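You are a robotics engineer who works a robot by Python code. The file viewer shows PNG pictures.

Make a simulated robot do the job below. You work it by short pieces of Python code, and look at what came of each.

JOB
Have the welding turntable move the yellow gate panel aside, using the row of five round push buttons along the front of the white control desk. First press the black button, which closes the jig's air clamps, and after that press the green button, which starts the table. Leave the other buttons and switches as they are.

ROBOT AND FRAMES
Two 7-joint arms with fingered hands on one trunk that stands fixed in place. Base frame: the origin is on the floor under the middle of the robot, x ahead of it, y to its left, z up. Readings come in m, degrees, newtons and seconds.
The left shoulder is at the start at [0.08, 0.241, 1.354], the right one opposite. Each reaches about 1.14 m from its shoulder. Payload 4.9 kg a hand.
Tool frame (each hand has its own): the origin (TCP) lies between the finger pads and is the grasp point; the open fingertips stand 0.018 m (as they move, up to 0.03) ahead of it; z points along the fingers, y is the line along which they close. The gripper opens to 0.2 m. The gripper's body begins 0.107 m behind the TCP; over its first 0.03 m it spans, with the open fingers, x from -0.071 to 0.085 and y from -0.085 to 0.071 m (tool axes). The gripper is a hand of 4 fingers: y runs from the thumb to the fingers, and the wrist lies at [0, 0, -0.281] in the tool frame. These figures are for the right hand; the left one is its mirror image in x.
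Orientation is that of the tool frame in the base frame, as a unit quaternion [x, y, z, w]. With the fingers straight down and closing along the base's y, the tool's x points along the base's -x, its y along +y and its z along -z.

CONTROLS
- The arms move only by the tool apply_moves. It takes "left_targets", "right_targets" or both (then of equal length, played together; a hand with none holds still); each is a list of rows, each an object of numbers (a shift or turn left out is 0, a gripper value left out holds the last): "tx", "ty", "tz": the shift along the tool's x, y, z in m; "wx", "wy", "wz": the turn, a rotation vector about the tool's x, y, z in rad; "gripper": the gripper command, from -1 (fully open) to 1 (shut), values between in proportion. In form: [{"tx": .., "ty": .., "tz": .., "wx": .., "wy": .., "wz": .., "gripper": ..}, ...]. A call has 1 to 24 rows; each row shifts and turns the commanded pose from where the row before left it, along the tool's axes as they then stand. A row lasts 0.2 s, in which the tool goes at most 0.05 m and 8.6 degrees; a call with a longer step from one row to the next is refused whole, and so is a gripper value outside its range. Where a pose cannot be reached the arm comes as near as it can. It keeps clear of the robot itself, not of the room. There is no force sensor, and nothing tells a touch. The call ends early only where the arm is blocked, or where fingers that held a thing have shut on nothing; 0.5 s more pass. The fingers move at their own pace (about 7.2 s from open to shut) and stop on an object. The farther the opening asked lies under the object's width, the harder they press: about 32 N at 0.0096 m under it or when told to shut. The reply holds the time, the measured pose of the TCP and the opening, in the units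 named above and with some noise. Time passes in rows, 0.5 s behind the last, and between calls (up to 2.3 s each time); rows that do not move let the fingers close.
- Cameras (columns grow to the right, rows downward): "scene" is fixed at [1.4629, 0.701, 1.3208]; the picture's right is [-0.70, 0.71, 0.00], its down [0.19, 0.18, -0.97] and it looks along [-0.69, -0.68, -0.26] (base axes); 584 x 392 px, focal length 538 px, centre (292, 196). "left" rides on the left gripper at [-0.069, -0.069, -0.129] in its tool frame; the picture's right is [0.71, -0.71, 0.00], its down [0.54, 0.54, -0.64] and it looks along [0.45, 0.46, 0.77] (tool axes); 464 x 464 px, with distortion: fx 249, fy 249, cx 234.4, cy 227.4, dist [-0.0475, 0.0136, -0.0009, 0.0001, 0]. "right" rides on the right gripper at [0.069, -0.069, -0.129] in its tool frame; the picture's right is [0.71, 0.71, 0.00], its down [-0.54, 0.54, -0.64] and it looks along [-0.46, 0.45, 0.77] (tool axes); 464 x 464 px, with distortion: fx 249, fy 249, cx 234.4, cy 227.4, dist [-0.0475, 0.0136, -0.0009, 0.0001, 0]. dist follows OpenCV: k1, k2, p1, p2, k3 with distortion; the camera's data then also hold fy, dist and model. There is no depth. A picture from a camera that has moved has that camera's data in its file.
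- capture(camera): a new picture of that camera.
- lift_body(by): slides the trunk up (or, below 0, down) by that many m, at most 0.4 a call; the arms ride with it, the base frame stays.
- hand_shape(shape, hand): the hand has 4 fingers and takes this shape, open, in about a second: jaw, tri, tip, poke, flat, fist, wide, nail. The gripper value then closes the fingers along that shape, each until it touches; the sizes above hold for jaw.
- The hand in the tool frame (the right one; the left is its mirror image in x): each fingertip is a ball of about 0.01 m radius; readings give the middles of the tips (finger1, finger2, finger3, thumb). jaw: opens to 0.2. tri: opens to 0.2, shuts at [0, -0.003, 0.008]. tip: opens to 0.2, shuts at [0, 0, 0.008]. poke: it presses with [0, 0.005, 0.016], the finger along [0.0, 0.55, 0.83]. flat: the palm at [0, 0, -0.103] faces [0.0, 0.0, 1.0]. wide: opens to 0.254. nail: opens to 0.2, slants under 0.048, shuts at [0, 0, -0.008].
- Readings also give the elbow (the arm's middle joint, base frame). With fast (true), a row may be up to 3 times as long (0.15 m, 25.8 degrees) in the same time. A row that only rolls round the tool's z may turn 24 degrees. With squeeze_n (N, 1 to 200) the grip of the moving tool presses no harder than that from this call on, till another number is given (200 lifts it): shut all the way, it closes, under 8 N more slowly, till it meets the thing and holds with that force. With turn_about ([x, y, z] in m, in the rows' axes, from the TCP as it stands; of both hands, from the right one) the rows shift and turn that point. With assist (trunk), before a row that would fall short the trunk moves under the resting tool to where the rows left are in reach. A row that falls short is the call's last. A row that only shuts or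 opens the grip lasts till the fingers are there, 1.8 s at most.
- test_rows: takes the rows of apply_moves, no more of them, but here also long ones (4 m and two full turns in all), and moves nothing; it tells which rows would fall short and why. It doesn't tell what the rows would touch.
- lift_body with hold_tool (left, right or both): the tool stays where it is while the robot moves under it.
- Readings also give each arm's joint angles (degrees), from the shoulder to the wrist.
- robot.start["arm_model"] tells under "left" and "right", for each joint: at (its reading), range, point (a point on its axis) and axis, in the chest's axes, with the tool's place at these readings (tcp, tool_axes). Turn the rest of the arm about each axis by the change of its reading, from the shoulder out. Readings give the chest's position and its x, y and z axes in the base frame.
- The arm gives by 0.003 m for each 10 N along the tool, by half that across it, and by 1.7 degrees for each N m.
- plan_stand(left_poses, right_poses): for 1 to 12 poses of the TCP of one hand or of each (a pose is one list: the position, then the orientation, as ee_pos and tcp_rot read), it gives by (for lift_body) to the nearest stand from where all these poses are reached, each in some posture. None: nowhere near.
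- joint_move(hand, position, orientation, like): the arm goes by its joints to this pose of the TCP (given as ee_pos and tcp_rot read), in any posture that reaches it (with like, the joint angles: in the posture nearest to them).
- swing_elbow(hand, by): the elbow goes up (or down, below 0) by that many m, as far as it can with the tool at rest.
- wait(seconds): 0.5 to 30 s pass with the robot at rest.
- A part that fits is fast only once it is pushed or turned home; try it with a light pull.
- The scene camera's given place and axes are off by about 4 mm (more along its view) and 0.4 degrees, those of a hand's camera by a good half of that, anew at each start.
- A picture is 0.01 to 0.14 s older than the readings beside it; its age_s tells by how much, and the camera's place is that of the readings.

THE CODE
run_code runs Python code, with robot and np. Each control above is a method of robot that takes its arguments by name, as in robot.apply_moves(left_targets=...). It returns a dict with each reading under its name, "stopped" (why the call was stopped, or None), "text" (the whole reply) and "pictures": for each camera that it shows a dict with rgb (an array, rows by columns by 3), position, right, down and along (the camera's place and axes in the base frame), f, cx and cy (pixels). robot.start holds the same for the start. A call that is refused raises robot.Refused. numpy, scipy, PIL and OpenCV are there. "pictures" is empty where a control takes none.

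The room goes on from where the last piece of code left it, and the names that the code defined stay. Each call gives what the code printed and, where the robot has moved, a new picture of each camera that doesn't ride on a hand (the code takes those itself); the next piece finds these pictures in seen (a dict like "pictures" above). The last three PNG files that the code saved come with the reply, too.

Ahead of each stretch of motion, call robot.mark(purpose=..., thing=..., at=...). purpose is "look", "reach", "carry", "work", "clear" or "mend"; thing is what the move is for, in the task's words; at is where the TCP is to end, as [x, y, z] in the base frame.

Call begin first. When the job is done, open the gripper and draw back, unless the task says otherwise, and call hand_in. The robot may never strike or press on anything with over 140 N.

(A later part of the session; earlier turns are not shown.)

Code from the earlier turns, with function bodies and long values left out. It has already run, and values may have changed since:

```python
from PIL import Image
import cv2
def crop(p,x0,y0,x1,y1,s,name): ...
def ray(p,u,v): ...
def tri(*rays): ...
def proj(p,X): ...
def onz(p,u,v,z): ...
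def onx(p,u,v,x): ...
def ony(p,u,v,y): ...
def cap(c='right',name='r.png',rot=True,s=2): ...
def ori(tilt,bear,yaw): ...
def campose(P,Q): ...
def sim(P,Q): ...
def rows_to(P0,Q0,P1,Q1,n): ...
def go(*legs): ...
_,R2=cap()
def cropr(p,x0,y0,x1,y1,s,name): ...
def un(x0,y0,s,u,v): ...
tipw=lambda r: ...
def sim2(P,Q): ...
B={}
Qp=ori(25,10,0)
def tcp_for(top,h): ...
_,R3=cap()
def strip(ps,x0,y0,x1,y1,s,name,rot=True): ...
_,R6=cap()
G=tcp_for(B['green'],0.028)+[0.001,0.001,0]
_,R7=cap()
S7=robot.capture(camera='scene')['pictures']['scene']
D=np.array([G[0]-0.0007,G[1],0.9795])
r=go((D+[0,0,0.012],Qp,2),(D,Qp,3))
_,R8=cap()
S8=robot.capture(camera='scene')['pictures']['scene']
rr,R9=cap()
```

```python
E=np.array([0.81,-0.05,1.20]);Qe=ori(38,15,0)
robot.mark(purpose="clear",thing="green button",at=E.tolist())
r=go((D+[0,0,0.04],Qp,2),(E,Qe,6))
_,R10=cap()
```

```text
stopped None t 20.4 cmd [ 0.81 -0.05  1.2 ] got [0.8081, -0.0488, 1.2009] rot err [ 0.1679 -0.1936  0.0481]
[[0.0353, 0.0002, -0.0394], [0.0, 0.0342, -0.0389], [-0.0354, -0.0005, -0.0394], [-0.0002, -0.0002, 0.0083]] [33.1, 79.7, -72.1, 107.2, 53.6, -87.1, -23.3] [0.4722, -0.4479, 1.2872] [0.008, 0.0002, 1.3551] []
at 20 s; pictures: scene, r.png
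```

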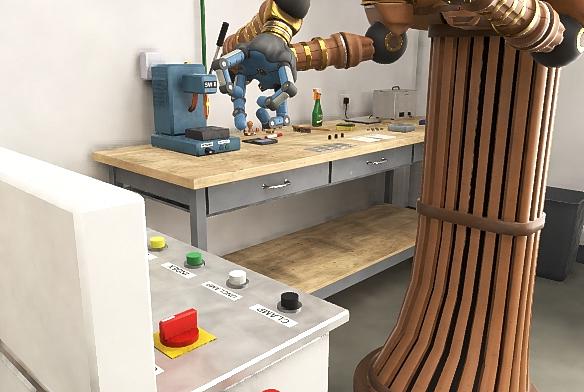

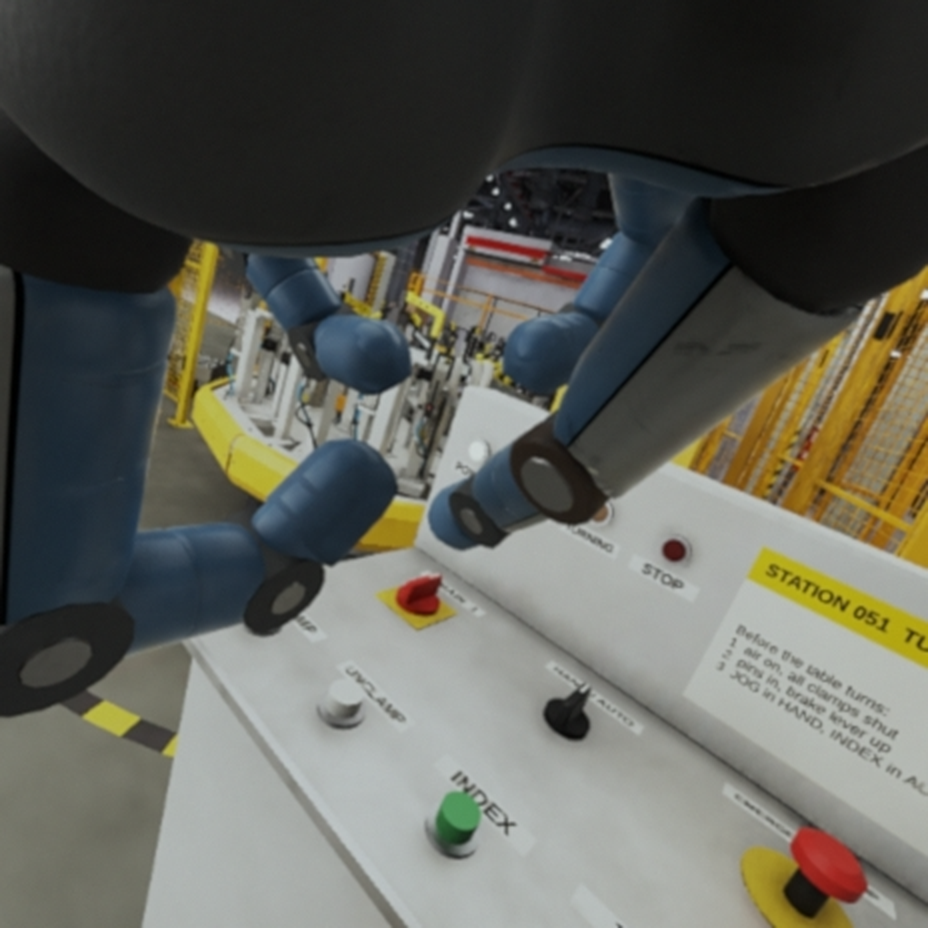

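```python
robot.mark(purpose="clear",thing="green button",at=E.tolist())
r=robot.hand_shape(shape='jaw',hand='right')
_,R11=cap(name='a.png')
r=robot.wait(seconds=3);print(r['time'],r['right_opening'],r['right_ee_pos'])
_,R12=cap(name='b.png')
```

```text
24.5 0.1999 [0.8084, -0.0487, 1.2006]
at 24 s; pictures: scene, a.png, b.png
```

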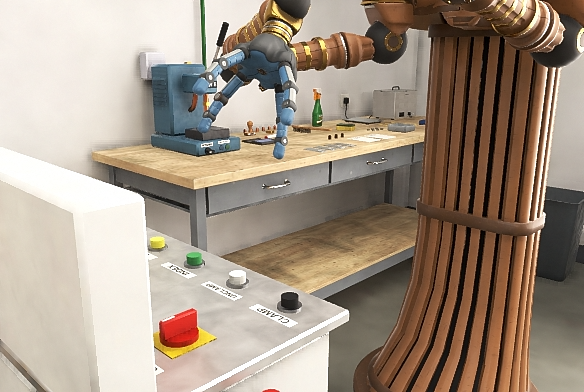

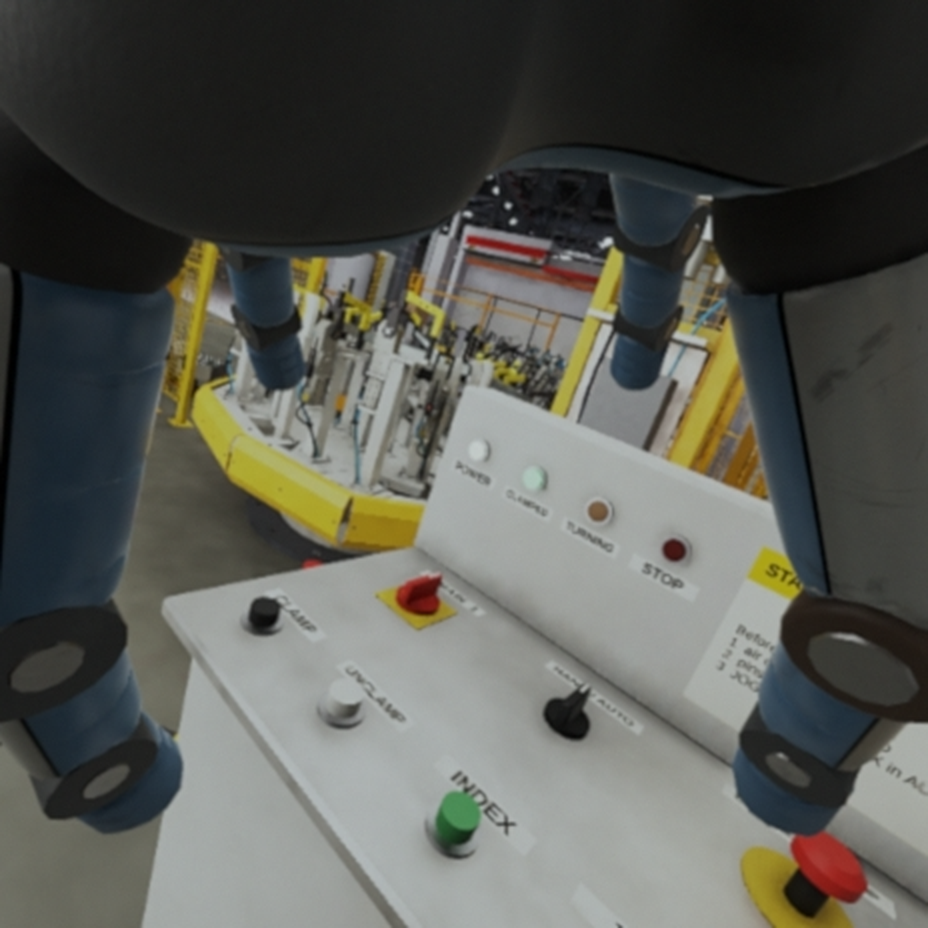

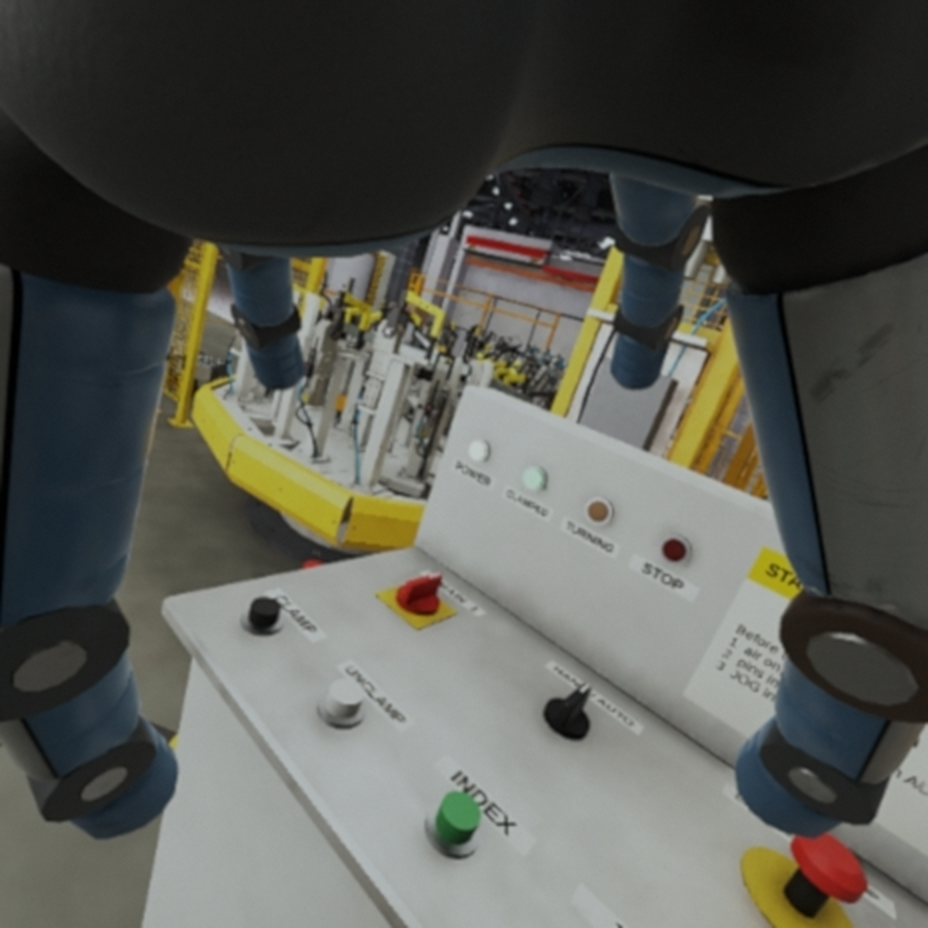

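```python
def rect(p,bear=42,el=-8,f=700,W=900,Hh=560):
    b=np.radians(bear);e=np.radians(el)
    al=np.array([np.cos(b)*np.cos(e),np.sin(b)*np.cos(e),np.sin(e)]);ri=np.array([np.sin(b),-np.cos(b),0]);dn=np.cross(al,ri)
    u,v=np.meshgrid(np.arange(W),np.arange(Hh))
    d=((u-W/2)/f)[...,None]*ri+((v-Hh/2)/f)[...,None]*dn+al
    x=d@p['right']/(d@p['along']);y=d@p['down']/(d@p['along'])
    k1,k2,p1,p2,_=p['dist'];r2=x*x+y*y;k=1+k1*r2+k2*r2*r2
    im=cv2.remap(p['rgb'],(x*k*p['f']+p['cx']-.5).astype('f4'),(y*k*p['f']+p['cy']-.5).astype('f4'),cv2.INTER_CUBIC)
    return dict(rgb=im,position=p['position'],right=ri,down=dn,along=al,f=f,cx=W/2,cy=Hh/2)
V={n:rect(p) for n,p in dict(R2=R2,R6=R6,R8=R8,R9=R9,R10=R10,R12=R12).items()}
Image.fromarray(np.vstack([V['R2']['rgb'],V['R12']['rgb']])).save('a.png')
Image.fromarray(np.vstack([V['R6']['rgb'],V['R9']['rgb']])).save('b.png')
for n in V: print(n,V[n]['position'])
```

```text
R2 [ 0.6984 -0.2185  1.2216]
R6 [0.8098 0.1095 1.1112]
R8 [ 0.808  -0.1282  1.0672]
R9 [ 0.807  -0.1277  1.0668]
R10 [ 0.6794 -0.1347  1.2513]
R12 [ 0.6798 -0.1347  1.2511]
at 24 s; pictures: a.png, b.png
```

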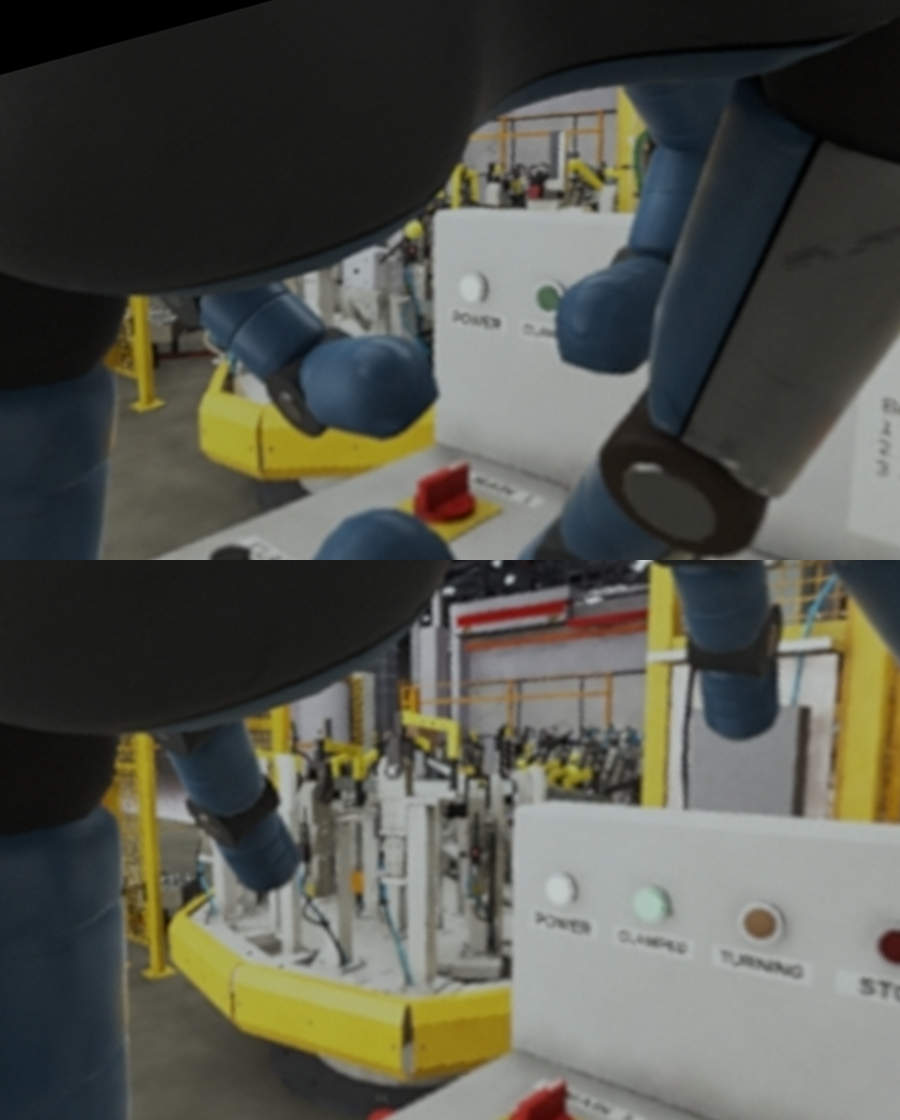

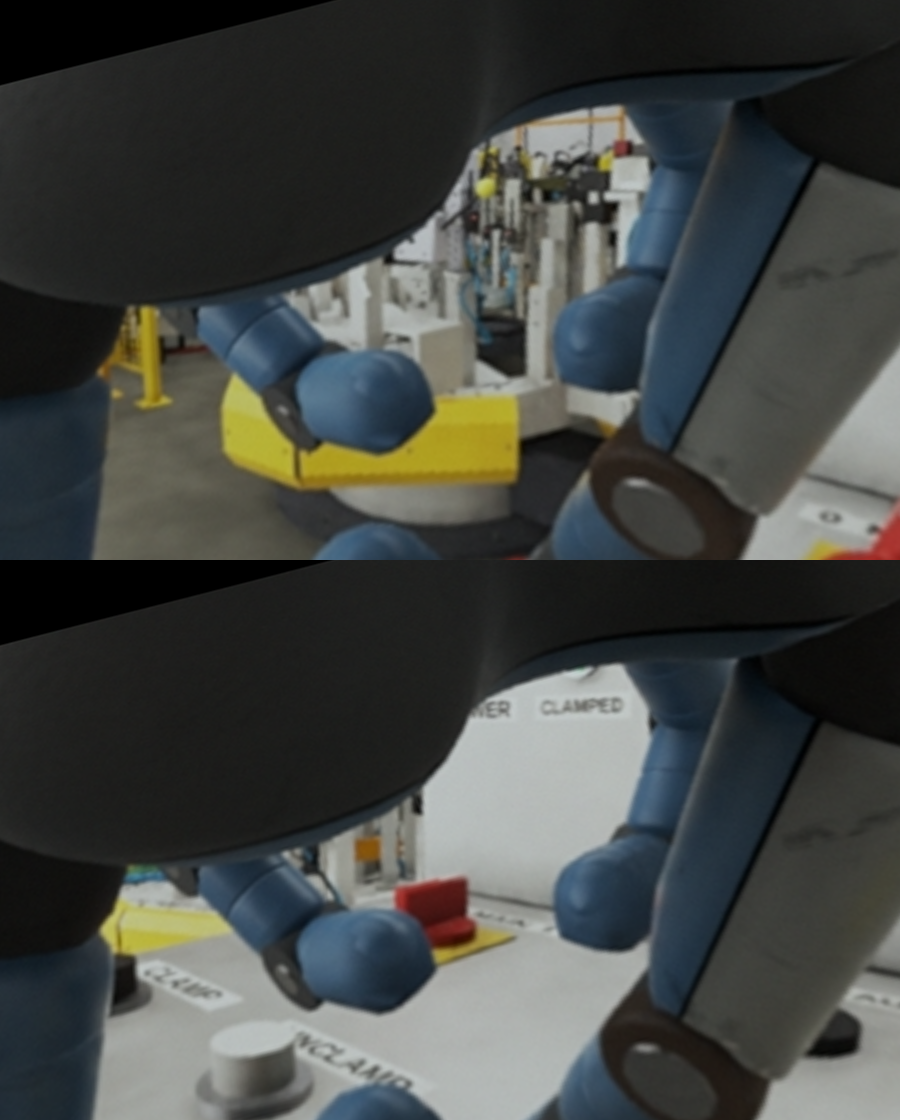

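```python
X,e=tri(ray(V['R2'],262,477),ray(V['R6'],300,487));print('seam bottom',X,e)
X2,e=tri(ray(V['R2'],200,448),ray(V['R6'],223,455));print('left bottom',X2,e)
for z in (X[2],0.3,0.4):
    a=[onz(V['R6'],*q,z) for q in [(223,455),(300,487),(517,480)]]
    b=[onz(V['R12'],q[0],q[1]-560,z) for q in [(170,965),(234,1026),(408,1075),(510,1056)]]
    for s in (a,b):
        s=np.array(s);d=np.diff(s,axis=0);print(round(z,2),s[:,:2].round(2).tolist(),np.linalg.norm(d,axis=1),np.degrees(np.arctan2(d[:,1],d[:,0])))
print([onz(V['R6'],*q,0.03) for q in [(278,500),(300,535),(480,558),(560,515),(600,440)]])
d=np.abs(R11['rgb'].astype(int)-R12['rgb'])[::-1,::-1][150:270,100:230].mean(); print('diff',d)
A=rect(R12,bear=45,el=-10,f=1200,W=1100,Hh=900);Image.fromarray(A['rgb']).save('a.png')
A=rect(R3,bear=45,el=-10,f=1200,W=1100,Hh=900);Image.fromarray(A['rgb']).save('b.png')
```

```text
seam bottom [1.6837 1.3445 0.4399] [0.0005, 0.0005]
left bottom [1.6167 1.5469 0.4834] [0.0041, 0.0041]
0.44 [[1.67, 1.64], [1.68, 1.34], [2.03, 1.01]] [0.2943 0.4866] [-86.6213 -43.6612]
0.44 [[1.83, 2.29], [1.69, 1.61], [1.82, 1.03], [2.07, 0.91]] [0.6876 0.5991 0.28  ] [-101.9583  -77.97    -25.9787]
0.3 [[1.84, 1.96], [1.86, 1.6], [2.29, 1.2]] [0.3556 0.588 ] [-86.6213 -43.6612]
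0.3 [[2.03, 2.7], [1.87, 1.92], [2.01, 1.23], [2.31, 1.08]] [0.8063 0.7024 0.3283] [-101.9583  -77.97    -25.9787]
0.4 [[1.72, 1.73], [1.73, 1.42], [2.11, 1.06]] [0.3118 0.5155] [-86.6213 -43.6612]
0.4 [[1.89, 2.41], [1.74, 1.7], [1.87, 1.09], [2.14, 0.96]] [0.7215 0.6286 0.2937] [-101.9583  -77.97    -25.9787]
[array([2.1037, 2.0682, 0.03  ]), array([2.0098, 1.8136, 0.03  ]), array([2.279 , 1.3152, 0.03  ]), array([2.6584, 1.2892, 0.03  ]), array([3.3408, 1.5355, 0.03  ])]
diff 1.8380982905982906
at 24 s; pictures: a.png, b.png
```

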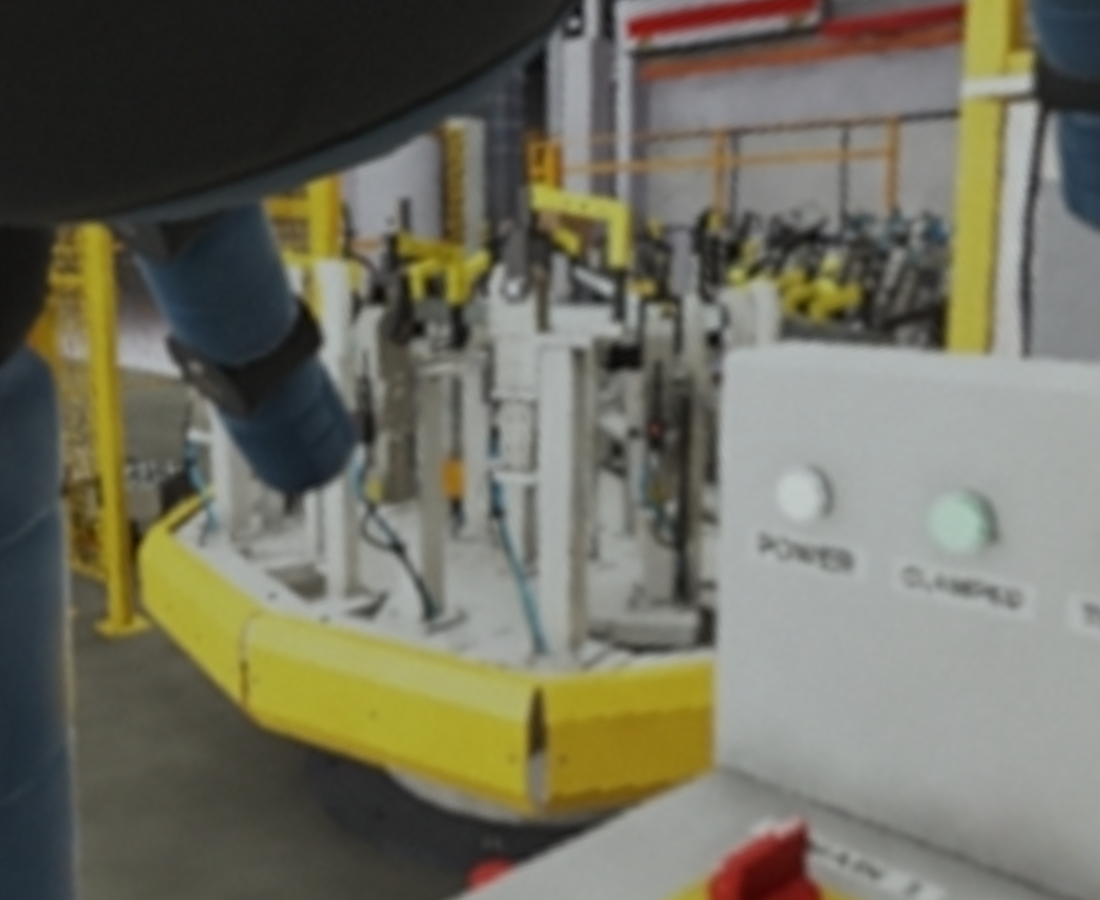

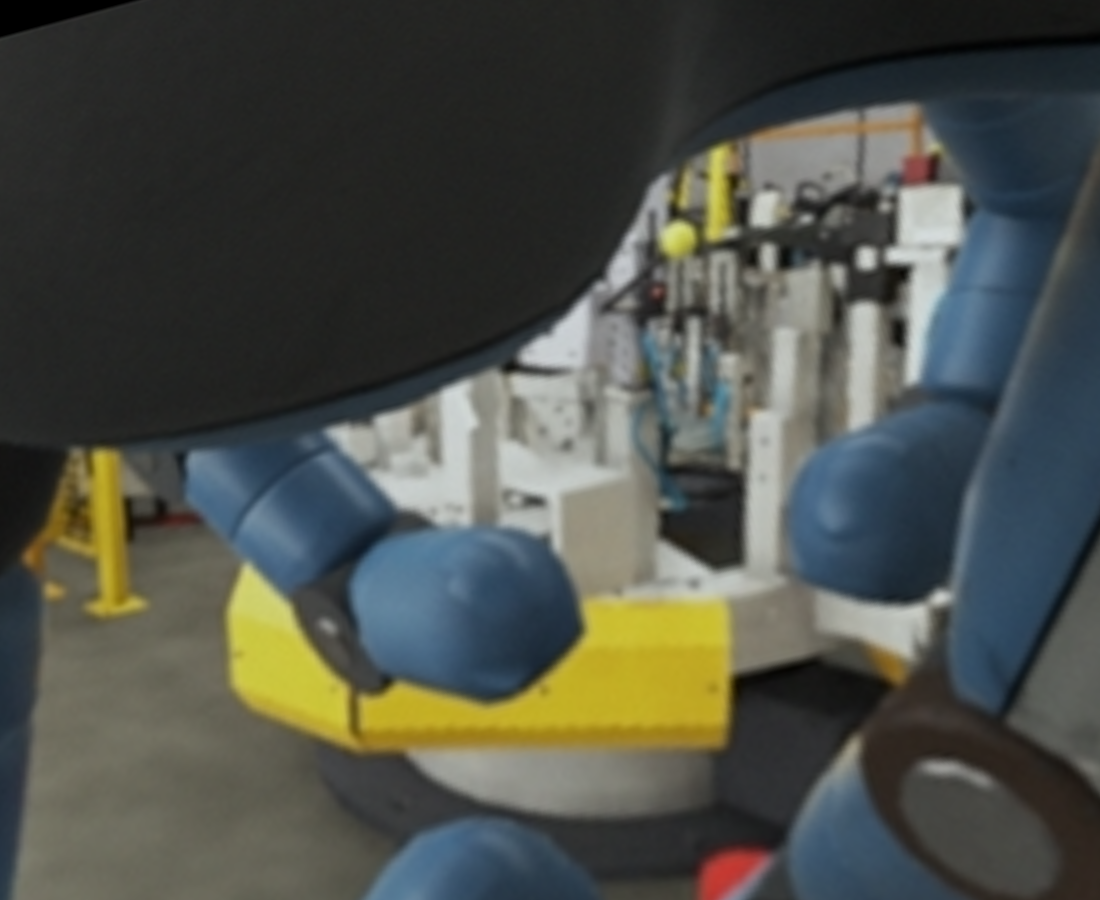

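```python
_,R13=cap()
strip([R10,R11,R13],90,140,230,280,4,'a.png')
strip([R10,R11,R13],225,205,355,305,4,'b.png')
g=lambda p:cv2.cvtColor(np.ascontiguousarray(p['rgb'][::-1,::-1][195:222,100:225]),cv2.COLOR_RGB2GRAY).astype('f4')
print(cv2.phaseCorrelate(g(R10),g(R13)),cv2.phaseCorrelate(g(R11),g(R13)))
```

```text
((0.3844931611426148, 0.35196378710469567), 0.92052736070421) ((0.5395927619561149, 0.4503453972522955), 0.9794111686989113)
at 24 s; pictures: r.png, a.png, b.png
```

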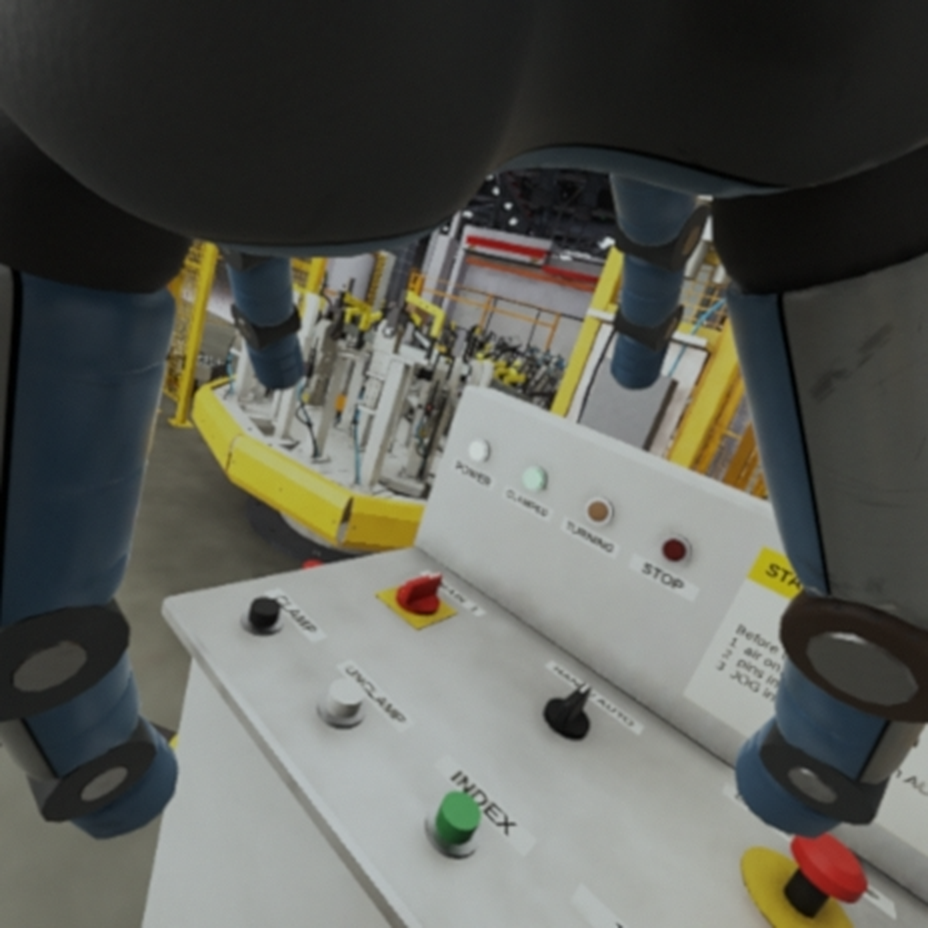

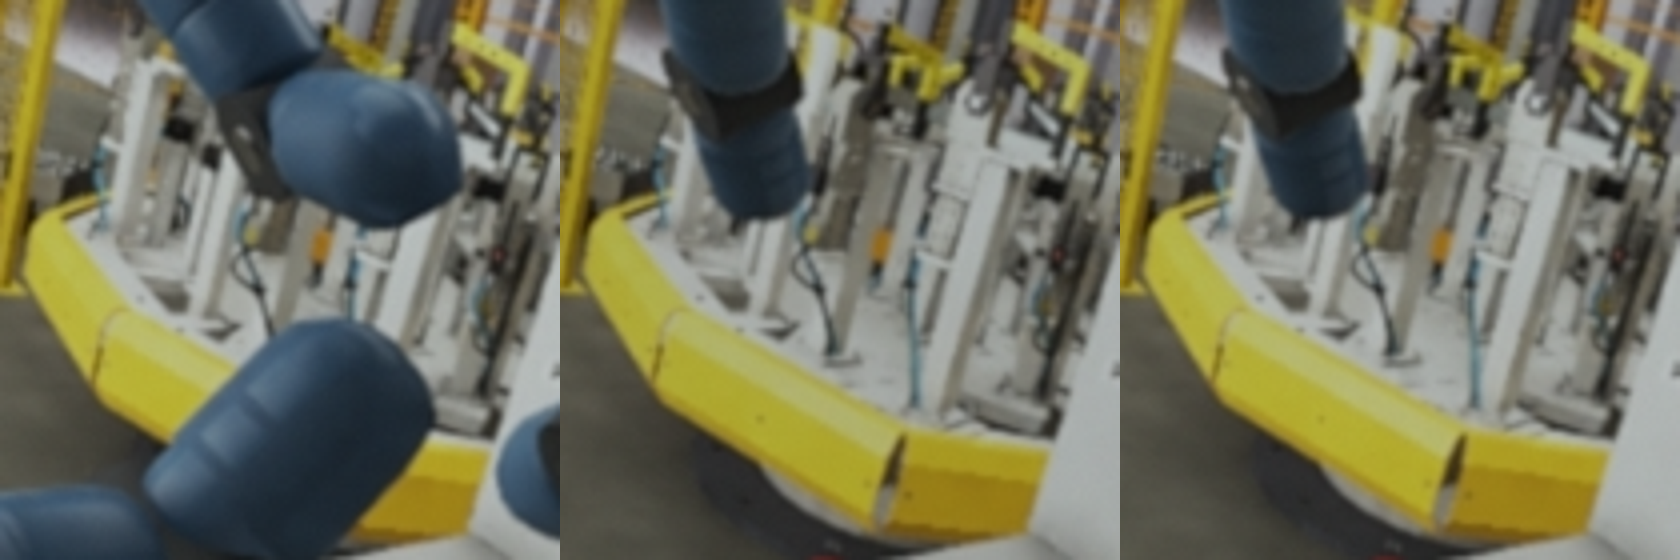

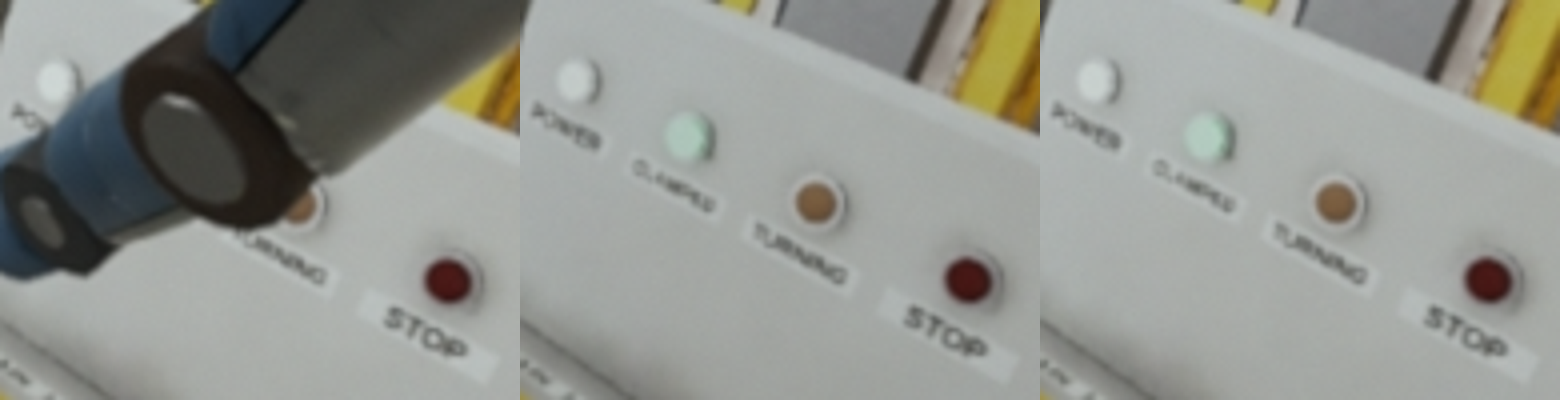

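Request:
hand_in()

```text
Handed in.
```

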